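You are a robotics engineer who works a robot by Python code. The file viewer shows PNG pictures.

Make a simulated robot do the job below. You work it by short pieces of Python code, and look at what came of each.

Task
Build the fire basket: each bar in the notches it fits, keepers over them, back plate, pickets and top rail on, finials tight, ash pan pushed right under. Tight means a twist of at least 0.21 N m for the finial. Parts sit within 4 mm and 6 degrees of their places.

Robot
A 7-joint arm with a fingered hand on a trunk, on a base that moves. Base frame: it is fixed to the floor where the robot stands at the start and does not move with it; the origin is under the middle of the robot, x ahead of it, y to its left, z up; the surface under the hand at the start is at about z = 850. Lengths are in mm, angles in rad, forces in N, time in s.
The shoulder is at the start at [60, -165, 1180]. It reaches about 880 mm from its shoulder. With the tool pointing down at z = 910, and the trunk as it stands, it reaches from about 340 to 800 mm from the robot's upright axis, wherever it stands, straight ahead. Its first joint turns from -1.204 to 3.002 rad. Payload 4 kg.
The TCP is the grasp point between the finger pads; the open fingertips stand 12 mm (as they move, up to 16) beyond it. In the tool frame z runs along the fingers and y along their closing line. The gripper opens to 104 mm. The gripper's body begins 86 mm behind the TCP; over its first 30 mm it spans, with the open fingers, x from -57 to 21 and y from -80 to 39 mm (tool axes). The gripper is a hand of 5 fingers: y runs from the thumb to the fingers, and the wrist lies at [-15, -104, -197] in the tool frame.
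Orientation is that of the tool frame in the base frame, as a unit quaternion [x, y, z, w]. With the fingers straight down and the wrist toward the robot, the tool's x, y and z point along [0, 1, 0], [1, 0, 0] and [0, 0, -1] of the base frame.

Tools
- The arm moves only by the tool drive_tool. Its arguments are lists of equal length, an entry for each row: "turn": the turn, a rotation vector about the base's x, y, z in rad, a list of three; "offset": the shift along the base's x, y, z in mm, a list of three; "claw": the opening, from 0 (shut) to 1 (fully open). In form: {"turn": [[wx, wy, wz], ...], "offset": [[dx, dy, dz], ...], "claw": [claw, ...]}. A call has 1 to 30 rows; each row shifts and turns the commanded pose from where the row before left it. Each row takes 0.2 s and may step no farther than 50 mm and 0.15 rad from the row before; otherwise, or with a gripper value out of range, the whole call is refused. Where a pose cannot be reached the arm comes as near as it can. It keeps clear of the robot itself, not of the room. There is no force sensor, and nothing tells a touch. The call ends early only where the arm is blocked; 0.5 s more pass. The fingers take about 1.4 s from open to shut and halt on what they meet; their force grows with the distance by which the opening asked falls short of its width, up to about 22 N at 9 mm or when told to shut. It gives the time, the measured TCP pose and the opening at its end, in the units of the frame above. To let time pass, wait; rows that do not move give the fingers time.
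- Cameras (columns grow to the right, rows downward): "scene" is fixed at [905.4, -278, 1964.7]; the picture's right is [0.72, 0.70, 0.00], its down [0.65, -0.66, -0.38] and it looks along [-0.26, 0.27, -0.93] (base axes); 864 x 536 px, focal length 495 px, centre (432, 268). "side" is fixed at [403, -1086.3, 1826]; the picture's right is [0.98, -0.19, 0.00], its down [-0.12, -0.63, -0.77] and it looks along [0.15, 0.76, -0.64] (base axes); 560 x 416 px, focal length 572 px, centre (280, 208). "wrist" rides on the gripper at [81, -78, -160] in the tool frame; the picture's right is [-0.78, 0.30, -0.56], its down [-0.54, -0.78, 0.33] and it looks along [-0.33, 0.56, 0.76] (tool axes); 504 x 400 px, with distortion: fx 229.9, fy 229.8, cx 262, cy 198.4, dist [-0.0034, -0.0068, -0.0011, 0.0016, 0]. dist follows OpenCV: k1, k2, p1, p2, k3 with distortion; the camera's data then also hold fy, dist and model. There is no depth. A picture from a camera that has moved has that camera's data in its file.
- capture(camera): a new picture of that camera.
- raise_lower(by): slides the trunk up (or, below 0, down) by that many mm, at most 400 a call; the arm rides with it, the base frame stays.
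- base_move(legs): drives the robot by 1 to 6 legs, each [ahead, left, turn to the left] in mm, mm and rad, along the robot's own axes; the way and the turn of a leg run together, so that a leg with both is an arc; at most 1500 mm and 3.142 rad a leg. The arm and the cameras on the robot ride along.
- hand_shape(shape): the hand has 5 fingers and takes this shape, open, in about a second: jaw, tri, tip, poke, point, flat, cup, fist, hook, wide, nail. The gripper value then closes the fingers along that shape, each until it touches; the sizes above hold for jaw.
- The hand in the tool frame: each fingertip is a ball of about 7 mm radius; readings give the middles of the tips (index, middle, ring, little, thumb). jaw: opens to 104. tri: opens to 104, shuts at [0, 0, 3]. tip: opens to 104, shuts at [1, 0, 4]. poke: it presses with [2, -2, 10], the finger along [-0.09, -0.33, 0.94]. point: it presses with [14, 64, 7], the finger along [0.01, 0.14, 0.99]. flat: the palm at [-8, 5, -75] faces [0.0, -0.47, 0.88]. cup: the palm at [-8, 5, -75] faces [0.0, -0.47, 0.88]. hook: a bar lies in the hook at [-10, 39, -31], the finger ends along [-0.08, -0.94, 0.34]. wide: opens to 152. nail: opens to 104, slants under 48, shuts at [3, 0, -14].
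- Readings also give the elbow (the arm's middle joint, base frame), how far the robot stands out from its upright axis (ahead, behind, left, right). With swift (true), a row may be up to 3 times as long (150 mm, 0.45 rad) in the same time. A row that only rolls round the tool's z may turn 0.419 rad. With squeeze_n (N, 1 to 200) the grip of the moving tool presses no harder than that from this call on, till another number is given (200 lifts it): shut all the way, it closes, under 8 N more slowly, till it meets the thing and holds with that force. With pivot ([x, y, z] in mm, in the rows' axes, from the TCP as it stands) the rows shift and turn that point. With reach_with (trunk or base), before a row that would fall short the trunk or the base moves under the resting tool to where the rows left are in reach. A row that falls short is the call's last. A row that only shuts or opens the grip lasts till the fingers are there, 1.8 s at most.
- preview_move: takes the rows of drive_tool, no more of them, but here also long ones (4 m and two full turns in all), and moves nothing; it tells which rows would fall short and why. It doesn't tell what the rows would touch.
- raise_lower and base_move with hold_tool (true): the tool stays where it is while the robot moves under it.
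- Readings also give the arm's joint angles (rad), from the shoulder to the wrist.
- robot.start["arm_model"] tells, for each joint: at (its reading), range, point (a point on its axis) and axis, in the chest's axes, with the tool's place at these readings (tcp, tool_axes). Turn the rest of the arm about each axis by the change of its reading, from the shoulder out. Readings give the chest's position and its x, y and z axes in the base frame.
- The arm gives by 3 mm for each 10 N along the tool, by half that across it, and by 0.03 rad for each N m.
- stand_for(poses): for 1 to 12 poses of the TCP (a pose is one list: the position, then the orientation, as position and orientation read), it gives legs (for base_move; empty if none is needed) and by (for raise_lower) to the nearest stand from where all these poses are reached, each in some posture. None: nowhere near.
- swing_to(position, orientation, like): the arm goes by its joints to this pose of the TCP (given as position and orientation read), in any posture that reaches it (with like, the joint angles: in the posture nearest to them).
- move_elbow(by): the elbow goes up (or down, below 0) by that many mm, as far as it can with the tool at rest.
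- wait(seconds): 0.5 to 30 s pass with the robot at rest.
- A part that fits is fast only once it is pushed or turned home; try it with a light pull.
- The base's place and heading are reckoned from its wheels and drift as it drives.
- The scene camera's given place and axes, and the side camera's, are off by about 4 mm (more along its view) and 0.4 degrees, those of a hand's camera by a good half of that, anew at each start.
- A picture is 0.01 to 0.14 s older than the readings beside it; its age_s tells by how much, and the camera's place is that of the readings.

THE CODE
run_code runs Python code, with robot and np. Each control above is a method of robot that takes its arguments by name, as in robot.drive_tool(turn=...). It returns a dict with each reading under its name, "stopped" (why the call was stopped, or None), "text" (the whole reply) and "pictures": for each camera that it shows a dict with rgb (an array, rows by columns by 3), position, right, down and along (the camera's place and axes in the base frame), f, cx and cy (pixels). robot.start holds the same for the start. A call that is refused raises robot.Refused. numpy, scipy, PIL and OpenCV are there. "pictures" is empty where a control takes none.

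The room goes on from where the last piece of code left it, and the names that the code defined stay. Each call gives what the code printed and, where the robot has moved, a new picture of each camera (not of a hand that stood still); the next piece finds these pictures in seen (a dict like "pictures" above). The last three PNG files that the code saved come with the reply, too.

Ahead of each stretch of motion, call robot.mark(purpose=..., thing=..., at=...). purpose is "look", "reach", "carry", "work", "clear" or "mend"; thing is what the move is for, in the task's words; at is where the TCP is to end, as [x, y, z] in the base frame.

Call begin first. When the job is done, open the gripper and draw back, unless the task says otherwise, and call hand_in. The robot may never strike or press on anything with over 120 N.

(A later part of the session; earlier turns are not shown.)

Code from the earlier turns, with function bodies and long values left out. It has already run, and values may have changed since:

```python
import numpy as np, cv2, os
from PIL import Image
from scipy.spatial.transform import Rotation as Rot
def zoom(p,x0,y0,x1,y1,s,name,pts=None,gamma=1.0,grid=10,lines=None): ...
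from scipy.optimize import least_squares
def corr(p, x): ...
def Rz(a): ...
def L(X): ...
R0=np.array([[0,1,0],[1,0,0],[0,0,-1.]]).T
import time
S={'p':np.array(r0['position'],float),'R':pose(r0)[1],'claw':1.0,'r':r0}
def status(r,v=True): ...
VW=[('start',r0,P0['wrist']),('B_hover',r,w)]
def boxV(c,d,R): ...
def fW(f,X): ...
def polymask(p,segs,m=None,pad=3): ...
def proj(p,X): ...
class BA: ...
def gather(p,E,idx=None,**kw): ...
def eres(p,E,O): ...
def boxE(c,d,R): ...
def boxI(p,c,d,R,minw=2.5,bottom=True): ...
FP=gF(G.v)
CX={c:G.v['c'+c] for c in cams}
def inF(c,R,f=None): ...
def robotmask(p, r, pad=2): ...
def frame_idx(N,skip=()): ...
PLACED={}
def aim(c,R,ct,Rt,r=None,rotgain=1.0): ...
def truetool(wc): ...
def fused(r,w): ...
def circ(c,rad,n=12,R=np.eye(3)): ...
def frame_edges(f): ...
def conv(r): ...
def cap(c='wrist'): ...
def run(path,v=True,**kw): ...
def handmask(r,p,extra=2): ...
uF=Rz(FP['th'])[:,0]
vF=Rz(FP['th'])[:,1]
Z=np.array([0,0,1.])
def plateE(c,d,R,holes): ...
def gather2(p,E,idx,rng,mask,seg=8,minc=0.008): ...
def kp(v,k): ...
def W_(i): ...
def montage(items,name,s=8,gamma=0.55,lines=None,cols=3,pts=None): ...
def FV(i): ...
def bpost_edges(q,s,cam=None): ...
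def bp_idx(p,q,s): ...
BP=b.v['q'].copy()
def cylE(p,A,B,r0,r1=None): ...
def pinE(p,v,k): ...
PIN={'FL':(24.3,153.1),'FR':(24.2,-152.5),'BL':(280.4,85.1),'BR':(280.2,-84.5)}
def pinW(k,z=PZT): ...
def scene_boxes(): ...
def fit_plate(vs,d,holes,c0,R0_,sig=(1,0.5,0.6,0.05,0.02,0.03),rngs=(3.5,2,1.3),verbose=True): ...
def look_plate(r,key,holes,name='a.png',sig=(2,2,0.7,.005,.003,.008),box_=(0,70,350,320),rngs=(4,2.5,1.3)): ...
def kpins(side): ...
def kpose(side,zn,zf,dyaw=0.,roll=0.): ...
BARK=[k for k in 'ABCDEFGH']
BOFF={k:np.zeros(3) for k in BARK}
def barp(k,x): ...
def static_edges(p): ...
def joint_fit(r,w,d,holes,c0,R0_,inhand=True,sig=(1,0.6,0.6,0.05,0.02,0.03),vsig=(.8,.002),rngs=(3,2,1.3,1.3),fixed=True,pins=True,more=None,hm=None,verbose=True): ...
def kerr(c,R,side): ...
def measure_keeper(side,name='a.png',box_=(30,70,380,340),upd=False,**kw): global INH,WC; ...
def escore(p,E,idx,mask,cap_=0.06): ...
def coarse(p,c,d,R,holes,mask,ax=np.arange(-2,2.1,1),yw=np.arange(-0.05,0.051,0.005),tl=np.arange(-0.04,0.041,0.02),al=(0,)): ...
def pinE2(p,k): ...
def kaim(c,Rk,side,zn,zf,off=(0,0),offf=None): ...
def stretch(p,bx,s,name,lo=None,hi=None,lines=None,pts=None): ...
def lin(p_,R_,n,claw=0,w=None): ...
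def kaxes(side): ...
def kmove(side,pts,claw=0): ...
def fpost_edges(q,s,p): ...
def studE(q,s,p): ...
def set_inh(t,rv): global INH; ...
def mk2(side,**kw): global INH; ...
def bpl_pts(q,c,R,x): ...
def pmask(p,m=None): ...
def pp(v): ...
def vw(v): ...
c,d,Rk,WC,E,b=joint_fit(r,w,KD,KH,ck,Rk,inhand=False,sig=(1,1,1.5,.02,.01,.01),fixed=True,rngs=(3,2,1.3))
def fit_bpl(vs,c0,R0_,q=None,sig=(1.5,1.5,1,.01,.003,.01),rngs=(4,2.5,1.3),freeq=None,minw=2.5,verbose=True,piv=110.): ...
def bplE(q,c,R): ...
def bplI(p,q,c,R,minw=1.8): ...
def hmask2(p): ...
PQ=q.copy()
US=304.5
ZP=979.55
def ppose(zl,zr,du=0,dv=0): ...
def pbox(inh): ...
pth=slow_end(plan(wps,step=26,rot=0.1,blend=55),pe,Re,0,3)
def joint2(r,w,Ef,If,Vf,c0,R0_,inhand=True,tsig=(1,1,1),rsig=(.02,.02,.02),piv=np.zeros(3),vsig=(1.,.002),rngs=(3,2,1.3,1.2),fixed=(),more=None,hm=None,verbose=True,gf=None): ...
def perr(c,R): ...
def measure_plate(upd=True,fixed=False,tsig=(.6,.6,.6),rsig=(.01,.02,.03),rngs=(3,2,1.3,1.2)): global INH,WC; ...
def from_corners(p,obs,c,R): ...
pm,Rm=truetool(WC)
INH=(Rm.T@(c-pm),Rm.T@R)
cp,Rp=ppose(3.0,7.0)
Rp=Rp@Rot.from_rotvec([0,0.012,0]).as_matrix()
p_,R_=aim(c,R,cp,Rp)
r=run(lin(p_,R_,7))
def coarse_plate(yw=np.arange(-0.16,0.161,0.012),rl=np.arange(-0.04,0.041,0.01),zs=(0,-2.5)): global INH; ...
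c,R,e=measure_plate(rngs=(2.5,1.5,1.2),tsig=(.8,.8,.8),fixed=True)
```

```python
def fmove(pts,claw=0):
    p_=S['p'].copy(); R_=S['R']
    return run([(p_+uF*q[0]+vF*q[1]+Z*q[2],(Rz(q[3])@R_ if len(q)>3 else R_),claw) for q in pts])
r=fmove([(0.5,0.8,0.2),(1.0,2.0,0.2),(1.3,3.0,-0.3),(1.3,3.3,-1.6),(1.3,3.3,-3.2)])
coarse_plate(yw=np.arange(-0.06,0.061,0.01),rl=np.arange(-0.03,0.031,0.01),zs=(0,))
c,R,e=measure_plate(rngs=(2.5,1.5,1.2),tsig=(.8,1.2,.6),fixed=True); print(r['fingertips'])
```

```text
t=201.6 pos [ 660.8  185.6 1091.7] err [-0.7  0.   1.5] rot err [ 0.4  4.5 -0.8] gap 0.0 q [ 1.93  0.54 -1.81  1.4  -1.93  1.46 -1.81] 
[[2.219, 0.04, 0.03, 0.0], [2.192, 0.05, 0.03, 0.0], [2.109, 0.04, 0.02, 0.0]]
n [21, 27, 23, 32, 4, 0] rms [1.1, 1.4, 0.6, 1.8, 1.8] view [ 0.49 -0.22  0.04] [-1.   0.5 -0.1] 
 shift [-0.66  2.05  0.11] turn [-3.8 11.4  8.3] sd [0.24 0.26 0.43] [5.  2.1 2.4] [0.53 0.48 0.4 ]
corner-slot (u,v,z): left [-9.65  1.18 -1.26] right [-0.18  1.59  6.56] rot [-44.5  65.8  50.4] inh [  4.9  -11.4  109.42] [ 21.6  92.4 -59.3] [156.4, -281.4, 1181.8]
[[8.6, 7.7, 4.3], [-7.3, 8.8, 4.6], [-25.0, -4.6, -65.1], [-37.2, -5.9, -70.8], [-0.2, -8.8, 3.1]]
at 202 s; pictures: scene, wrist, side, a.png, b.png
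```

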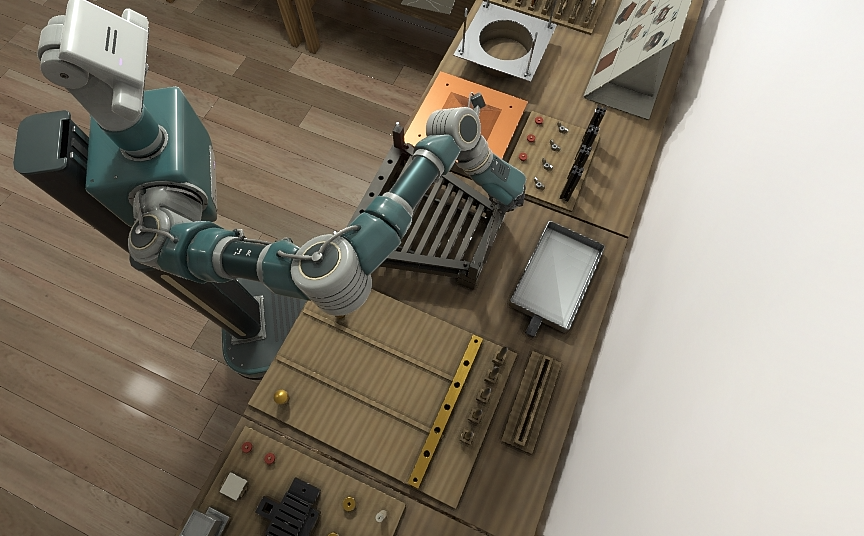

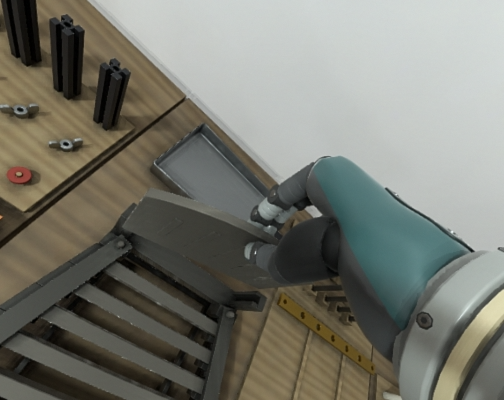

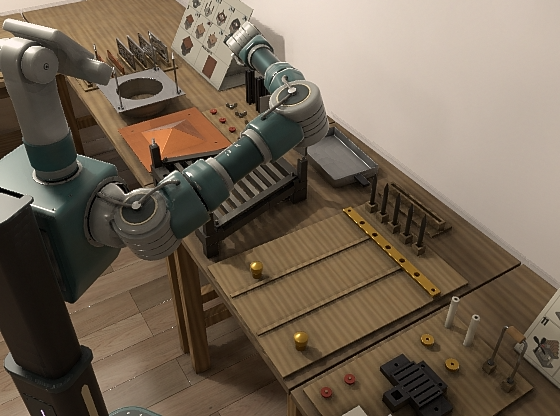

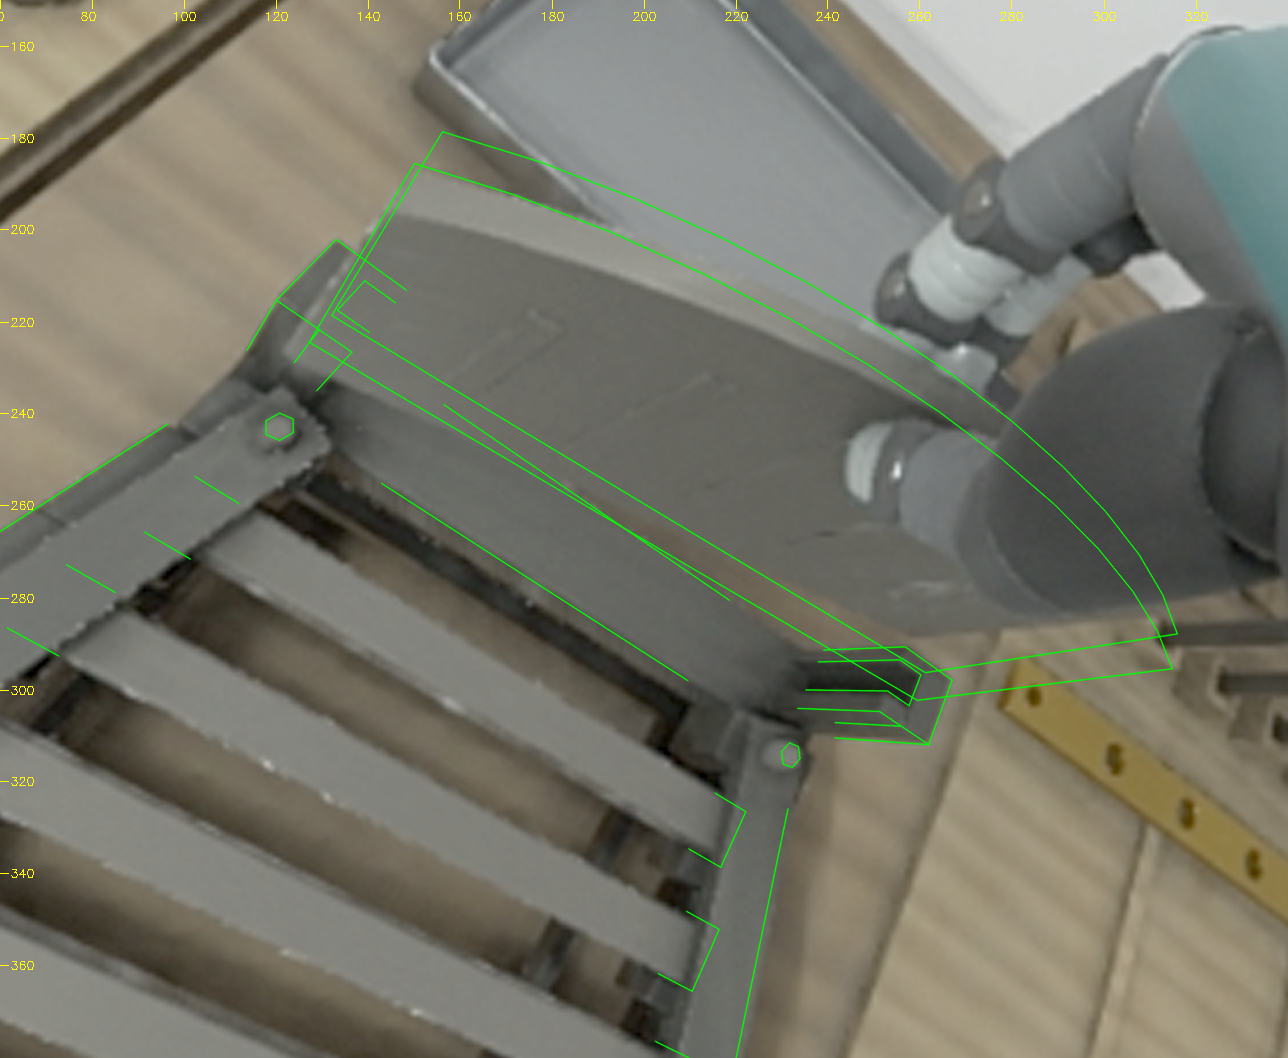

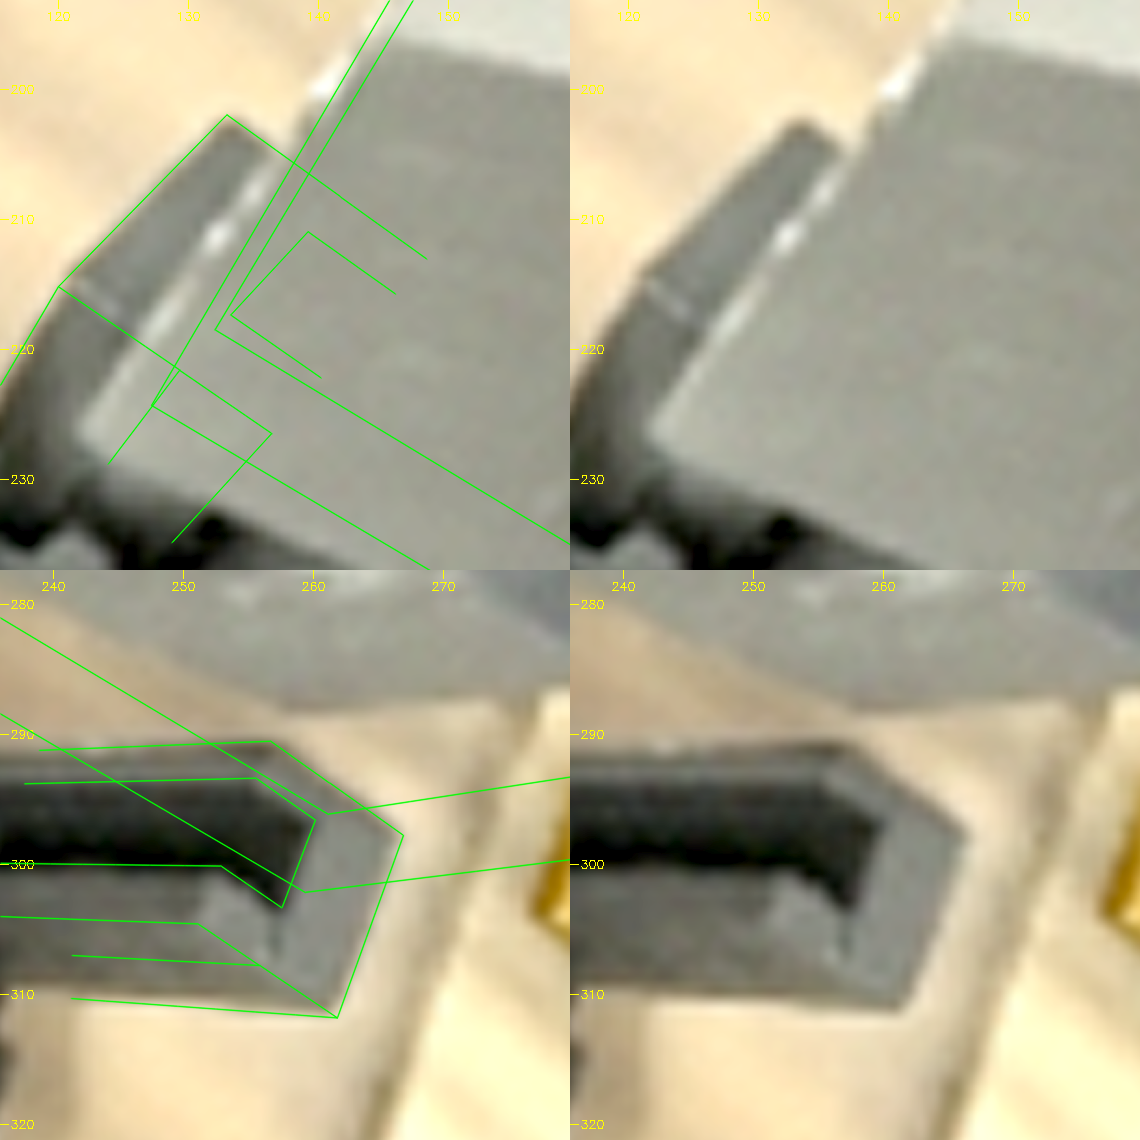

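```python
c,R=from_corners(WC,[('F',0,(121.5,227)),('F',1,(144.5,196)),('B',1,(149.5,188)),('F',14,(257.5,288.3))],c,R)
pm,Rm=truetool(WC); INH=(Rm.T@(c-pm),Rm.T@R)
c,R,e=measure_plate(rngs=(2.5,1.5,1.2),tsig=(1,1,1),fixed=True)
print(robot.capture(camera='scene')['clock'] if 'clock' in robot.capture(camera='scene') else '')
```

```text
[ 0.032 -1.304 -1.674  0.049 -0.055  0.126] [-0.7 -0.4 -0.4  0.4  0.4 -0.5  0.9  0.1  0.  -0.9 -1.1]
n [23, 34, 23, 47, 7, 0] rms [1.3, 1.2, 0.6, 0.8, 1.2] view [ 0.6  -0.57  0.34] [-1.6 -0.2 -0.9] 
 shift [0.75 0.82 0.54] turn [-5.3 12.4  1.2] sd [0.27 0.24 0.64] [3.7 1.5 1.6] [0.53 0.48 0.36]
corner-slot (u,v,z): left [-16.34   4.42   1.66] right [15.94  7.29  0.65] rot [  3.1  27.9 177.4] inh [  8.89  -6.44 110.65] [68.5 46.7 65.4] [156.4, -281.4, 1181.8]
at 202 s; pictures: a.png, b.png
```

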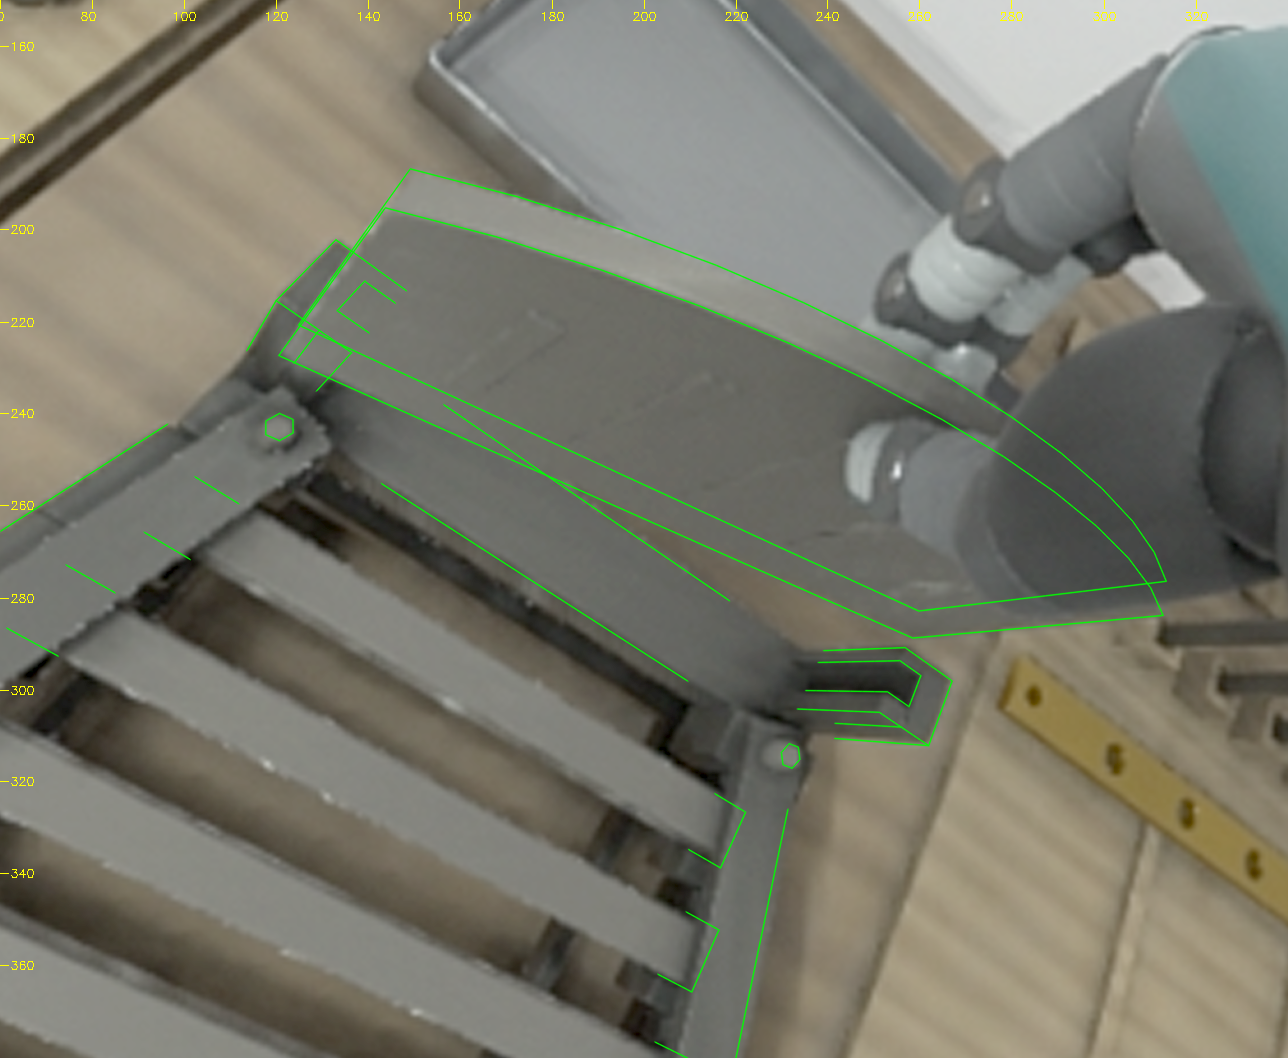

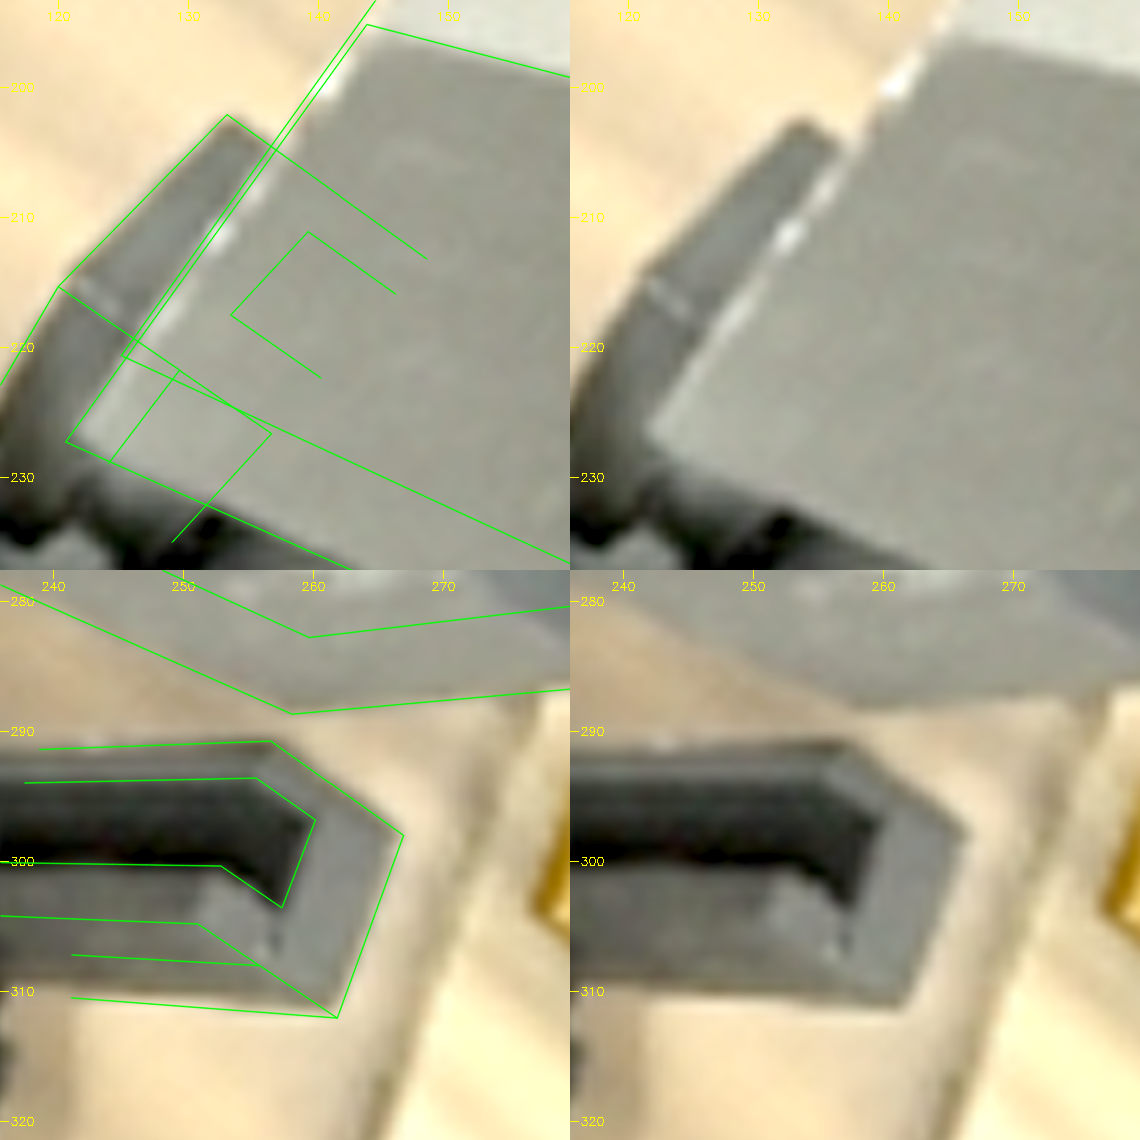

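```python
robot.mark(purpose='mend',thing='back plate, square over its slots again',at=(S['p']+[0,0,3]).tolist())
cp,Rp=ppose(3.0,7.0,du=0.0,dv=-0.5); Rp=Rp@Rot.from_rotvec([0,0.026,0]).as_matrix()
p_,R_=aim(c,R,cp,Rp); print(np.round(L(p_-S['p']),1),Rot.from_matrix(R_@S['R'].T).as_rotvec().round(3))
pth=lin(p_,R_,9); z0=S['p'][2]; zs=[2,3.6,4,4,4,4,4,4,4]; dz=p_[2]-z0
pth=[(np.r_[p[:2],z0+max(min(z,dz+0.8) if k<7 else 0,p[2]-z0)],Rr,0) for k,((p,Rr,_),z) in enumerate(zip(pth,zs))]
r=run(pth)
coarse_plate(yw=np.arange(-0.22,0.06,0.012),rl=np.arange(-0.03,0.031,0.01),zs=(0,))
c,R,e=measure_plate(rngs=(3.5,2.5,1.5,1.2),tsig=(.8,1.5,.8),rsig=(.02,.02,.03),fixed=True); print(r['fingertips'])
```

```text
[-0.2 -3.9  3.9] [-0.024 -0.013 -0.177]
t=203.7 pos [ 663.6  181.6 1095.1] err [ 1.  -0.3  1.1] rot err [-0.5  3.5  0.7] gap 0.0 q [ 1.94  0.48 -1.83  1.33 -1.92  1.59 -1.7 ] 
[[6.698, 0.008, 0.01, 0.0], [6.599, -0.004, 0.01, 0.0], [6.376, -0.004, 0.0, 0.0]]
n [19, 33, 29, 52, 8, 2] rms [1.2, 1.7, 0.4, 0.8, 0.8, 0.6] view [ 0.25 -0.57 -0.34] [-1.2 -0.4 -1. ] 
 shift [-0.27 -0.59 -0.37] turn [  0.1  -7.9 -10. ] sd [0.23 0.21 0.51] [3.6 1.3 1.5] [0.53 0.44 0.41]
corner-slot (u,v,z): left [-0.61 -2.56  2.26] right [-0.59 -2.51  6.64] rot [-23.9  29.1  -0.2] inh [  8.3   -6.94 111.03] [68.4 48.8 63.5] [156.2, -281.3, 1181.8]
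[[9.5, 8.1, 4.2], [-7.3, 8.8, 4.6], [-25.0, -4.6, -65.1], [-37.2, -5.9, -70.8], [-0.3, -8.9, 2.9]]
at 204 s; pictures: scene, wrist, side, a.png, b.png
```

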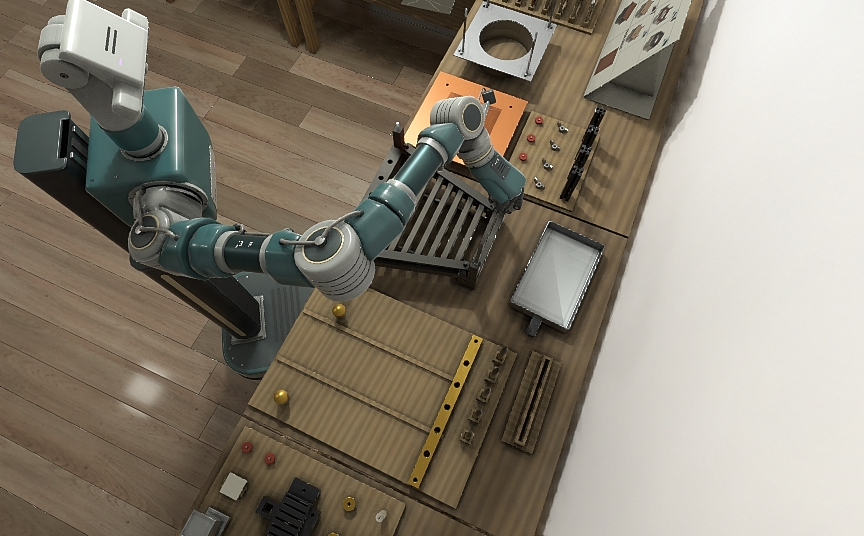

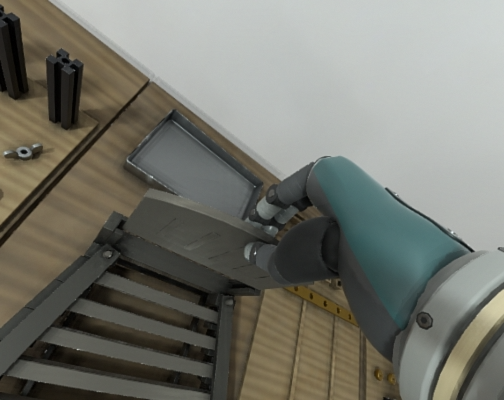

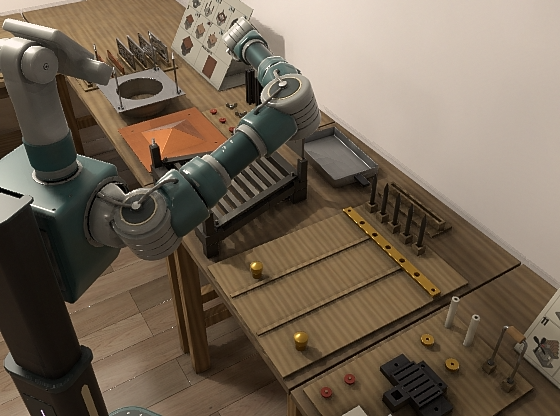

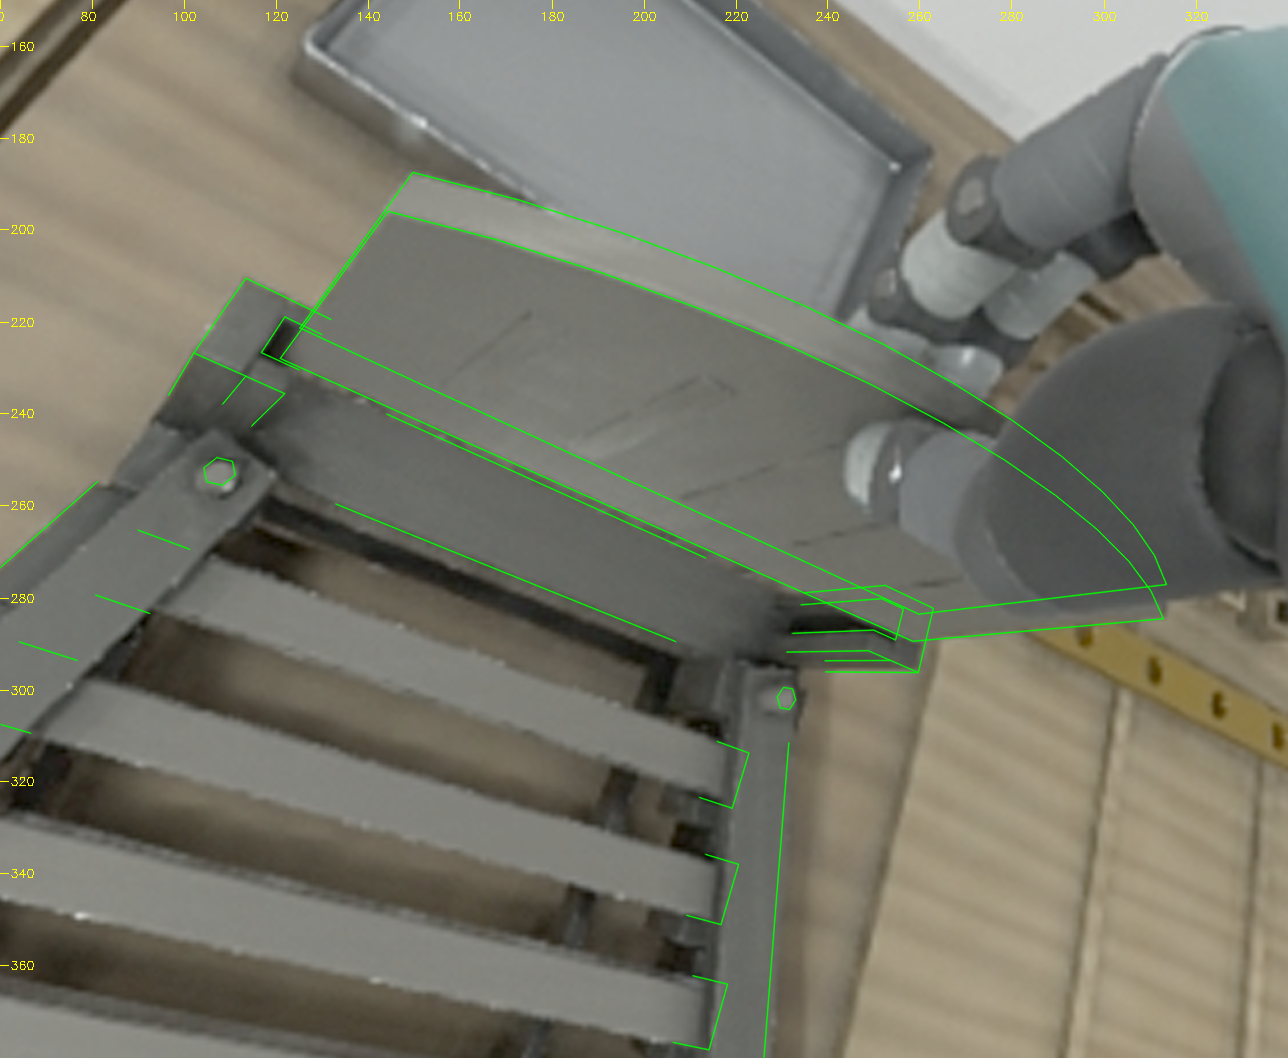

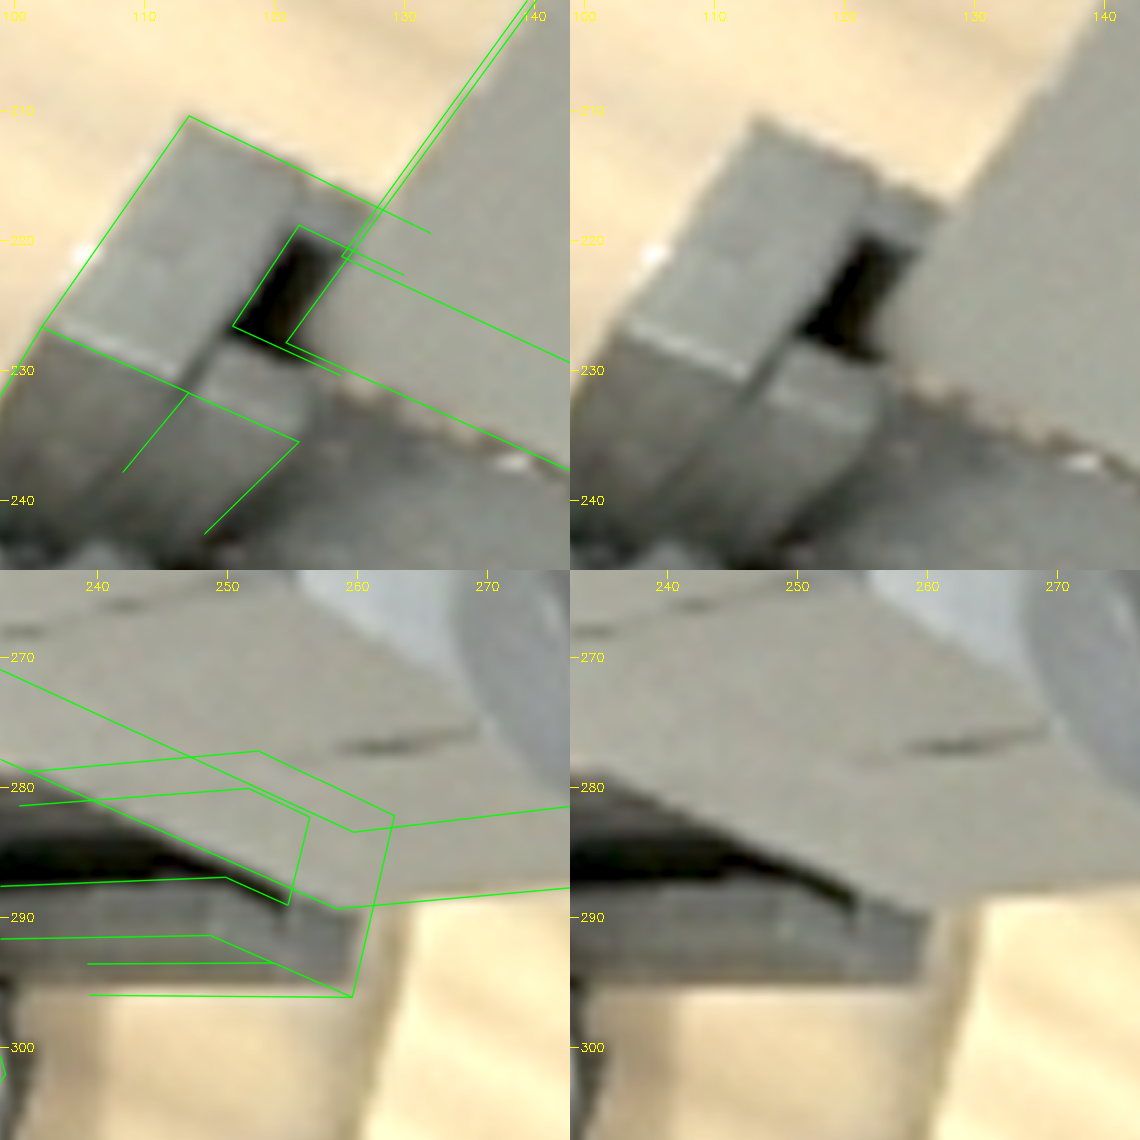

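```python
robot.mark(purpose='carry',thing='back plate into its slots',at=fW(FP,[304.3,0,1027]).tolist())
r=fmove([(0.15,0.5,0),(0.35,1.3,-0.2),(0.5,2.0,-0.5),(0.5,2.3,-0.7)])
c,R,e=measure_plate(rngs=(3.5,2.5,1.5,1.2),tsig=(.8,1.5,.5),rsig=(.01,.02,.03),fixed=True); print(r['fingertips'])
```

```text
t=204.6 pos [ 663.3  182.8 1094.5] err [ 1.  -1.4  1.2] rot err [-0.6  3.6  3.5] gap 0.0 q [ 1.93  0.48 -1.83  1.32 -1.92  1.58 -1.7 ] 
n [21, 27, 29, 55, 7, 2] rms [1.1, 1.5, 0.4, 0.7, 0.6, 0.6] view [ 0.52 -0.58  0.04] [-3.3  0.9  1.7] 
 shift [ 0.01  0.06 -0.28] turn [  8.9   2.7 -60.6] sd [0.17 0.22 0.37] [3.5 1.2 1.4] [0.54 0.44 0.42]
corner-slot (u,v,z): left [ 5.03 -0.26  2.07] right [-6.25  0.11  5.17] rot [-16.   30.7 -62. ] inh [  9.29  -7.26 111.22] [75.7 53.8  2.7] [156.2, -281.3, 1181.8]
[[9.5, 8.6, 4.4], [-6.9, 7.7, 4.7], [-25.0, -4.6, -65.1], [-37.2, -5.9, -70.8], [-0.3, -8.9, 2.9]]
at 205 s; pictures: scene, wrist, side, a.png, b.png
```

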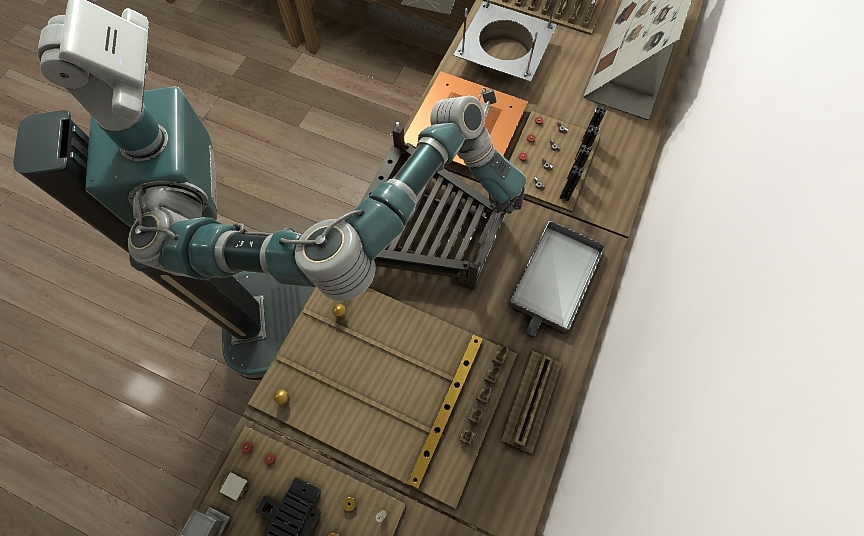

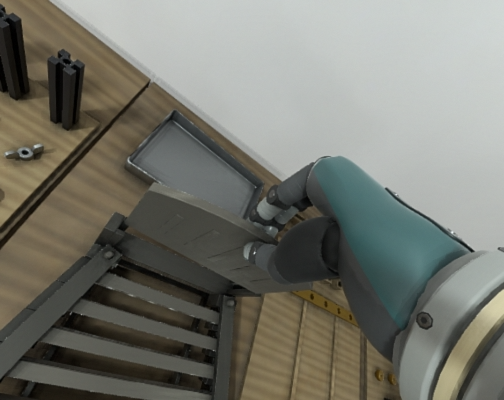

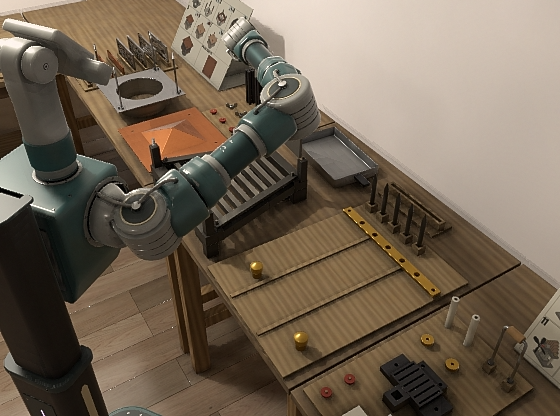

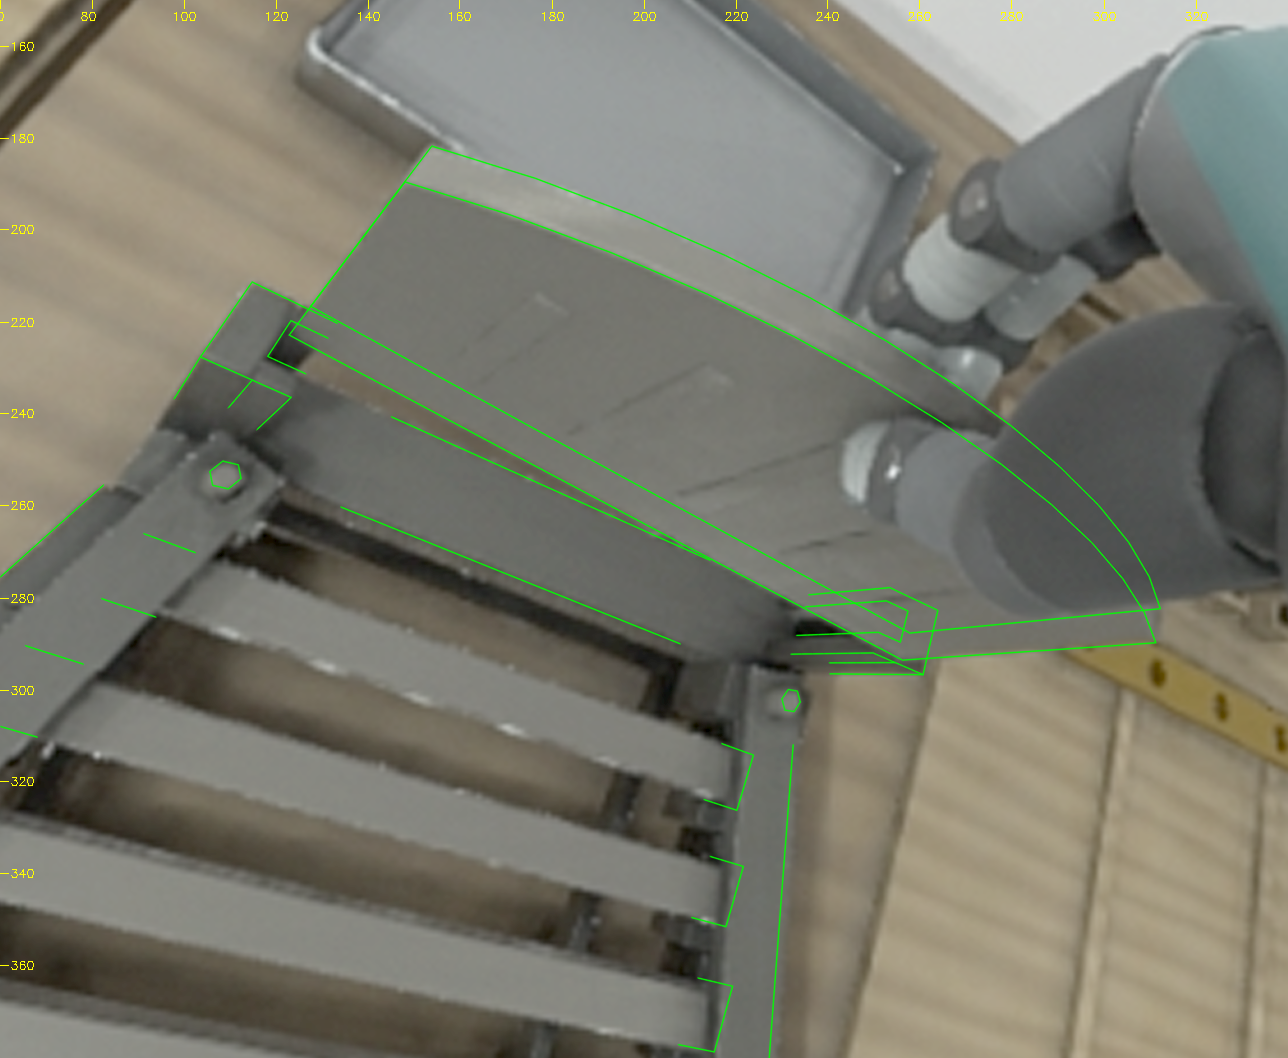

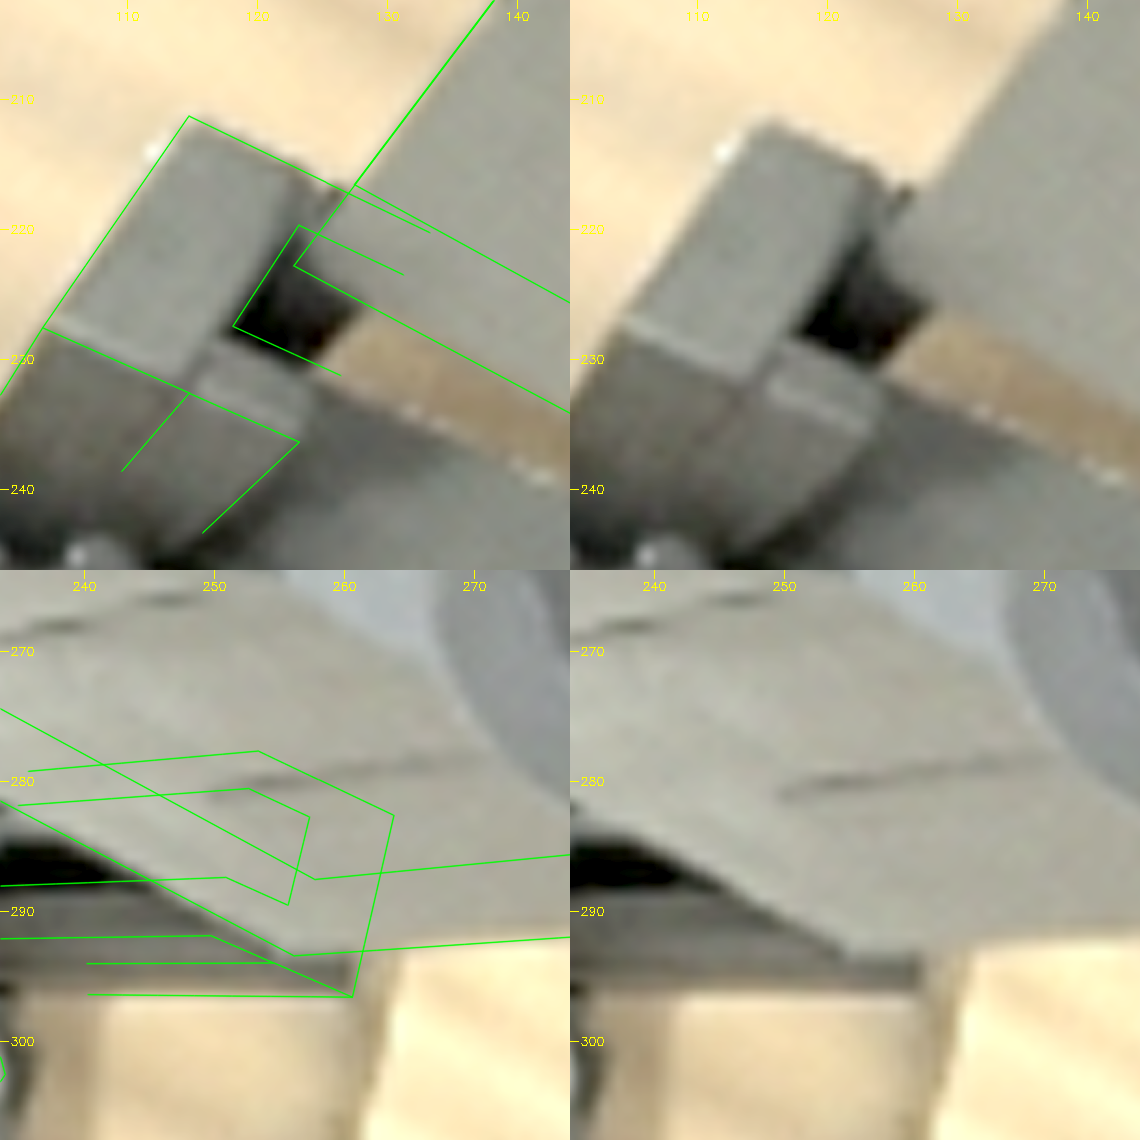

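```python
for k in range(2):
    r=conv(robot.wait(seconds=0.5)); status(r)
    coarse_plate(yw=np.arange(-0.13,0.131,0.012),rl=np.arange(-0.02,0.021,0.01),zs=(0,))
    c,R,e=measure_plate(rngs=(3.5,2.5,1.5,1.2),tsig=(.8,1.5,.5),rsig=(.01,.02,.03),fixed=False); print(r['fingertips'])
```

```text
t=205.1 pos [ 663.2  182.8 1094.5] err [ 0.9 -1.4  1.2] rot err [-1.7  1.9  0.7] gap 0.0 q [ 1.93  0.48 -1.83  1.32 -1.92  1.58 -1.7 ] 
[[6.95, 0.002, 0.0, 0.0], [6.701, -0.01, 0.0, 0.0], [6.472, 0.002, -0.01, 0.0]]
n [23, 26, 29, 54] rms [1.2, 1.4, 0.4, 0.8] view [ 0.36 -0.31  0.06] [-2.7  0.   0.7] 
 shift [ 0.02 -0.15 -0.14] turn [ 2.  -1.6 -2.4] sd [0.18 0.25 0.38] [3.8 1.2 1.5] [0.55 0.45 0.45]
corner-slot (u,v,z): left [ 5.01 -0.15  1.85] right [-6.34  0.23  4.68] rot [-14.6  28.8 -62.3] inh [  9.36  -7.07 111.36] [77.7 52.2  2.2] [156.2, -281.3, 1181.8]
[[8.9, 8.7, 4.6], [-6.9, 7.7, 4.7], [-25.0, -4.6, -65.1], [-37.2, -5.9, -70.8], [-0.3, -8.9, 2.9]]
t=205.6 pos [ 663.2  182.7 1094.6] err [ 0.9 -1.5  1.3] rot err [-1.7  1.9  0.7] gap 0.0 q [ 1.93  0.48 -1.83  1.32 -1.92  1.58 -1.7 ] 
[[7.121, 0.002, 0.0, 0.0], [6.524, 0.002, -0.01, 0.0], [6.513, -0.01, 0.0, 0.0]]
n [23, 28, 29, 55] rms [1.1, 1.3, 0.4, 0.7] view [ 0.43 -0.26  0.19] [-2.7 -0.4  0.8] 
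 shift [-0.    0.08 -0.06] turn [ 0.1 -0.8 -1.2] sd [0.18 0.25 0.38] [4.  1.2 1.5] [0.54 0.45 0.45]
corner-slot (u,v,z): left [ 5.02 -0.17  1.77] right [-6.19  0.2   4.5 ] rot [-14.   28.1 -61.5] inh [  9.46  -6.99 111.42] [77.8 51.4  3. ] [156.1, -281.4, 1181.8]
[[10.0, 8.6, 4.0], [-6.9, 7.7, 4.7], [-25.0, -4.6, -65.1], [-37.2, -5.9, -70.8], [0.5, -9.1, 3.5]]
at 206 s; pictures: scene, wrist, side, a.png, b.png
```

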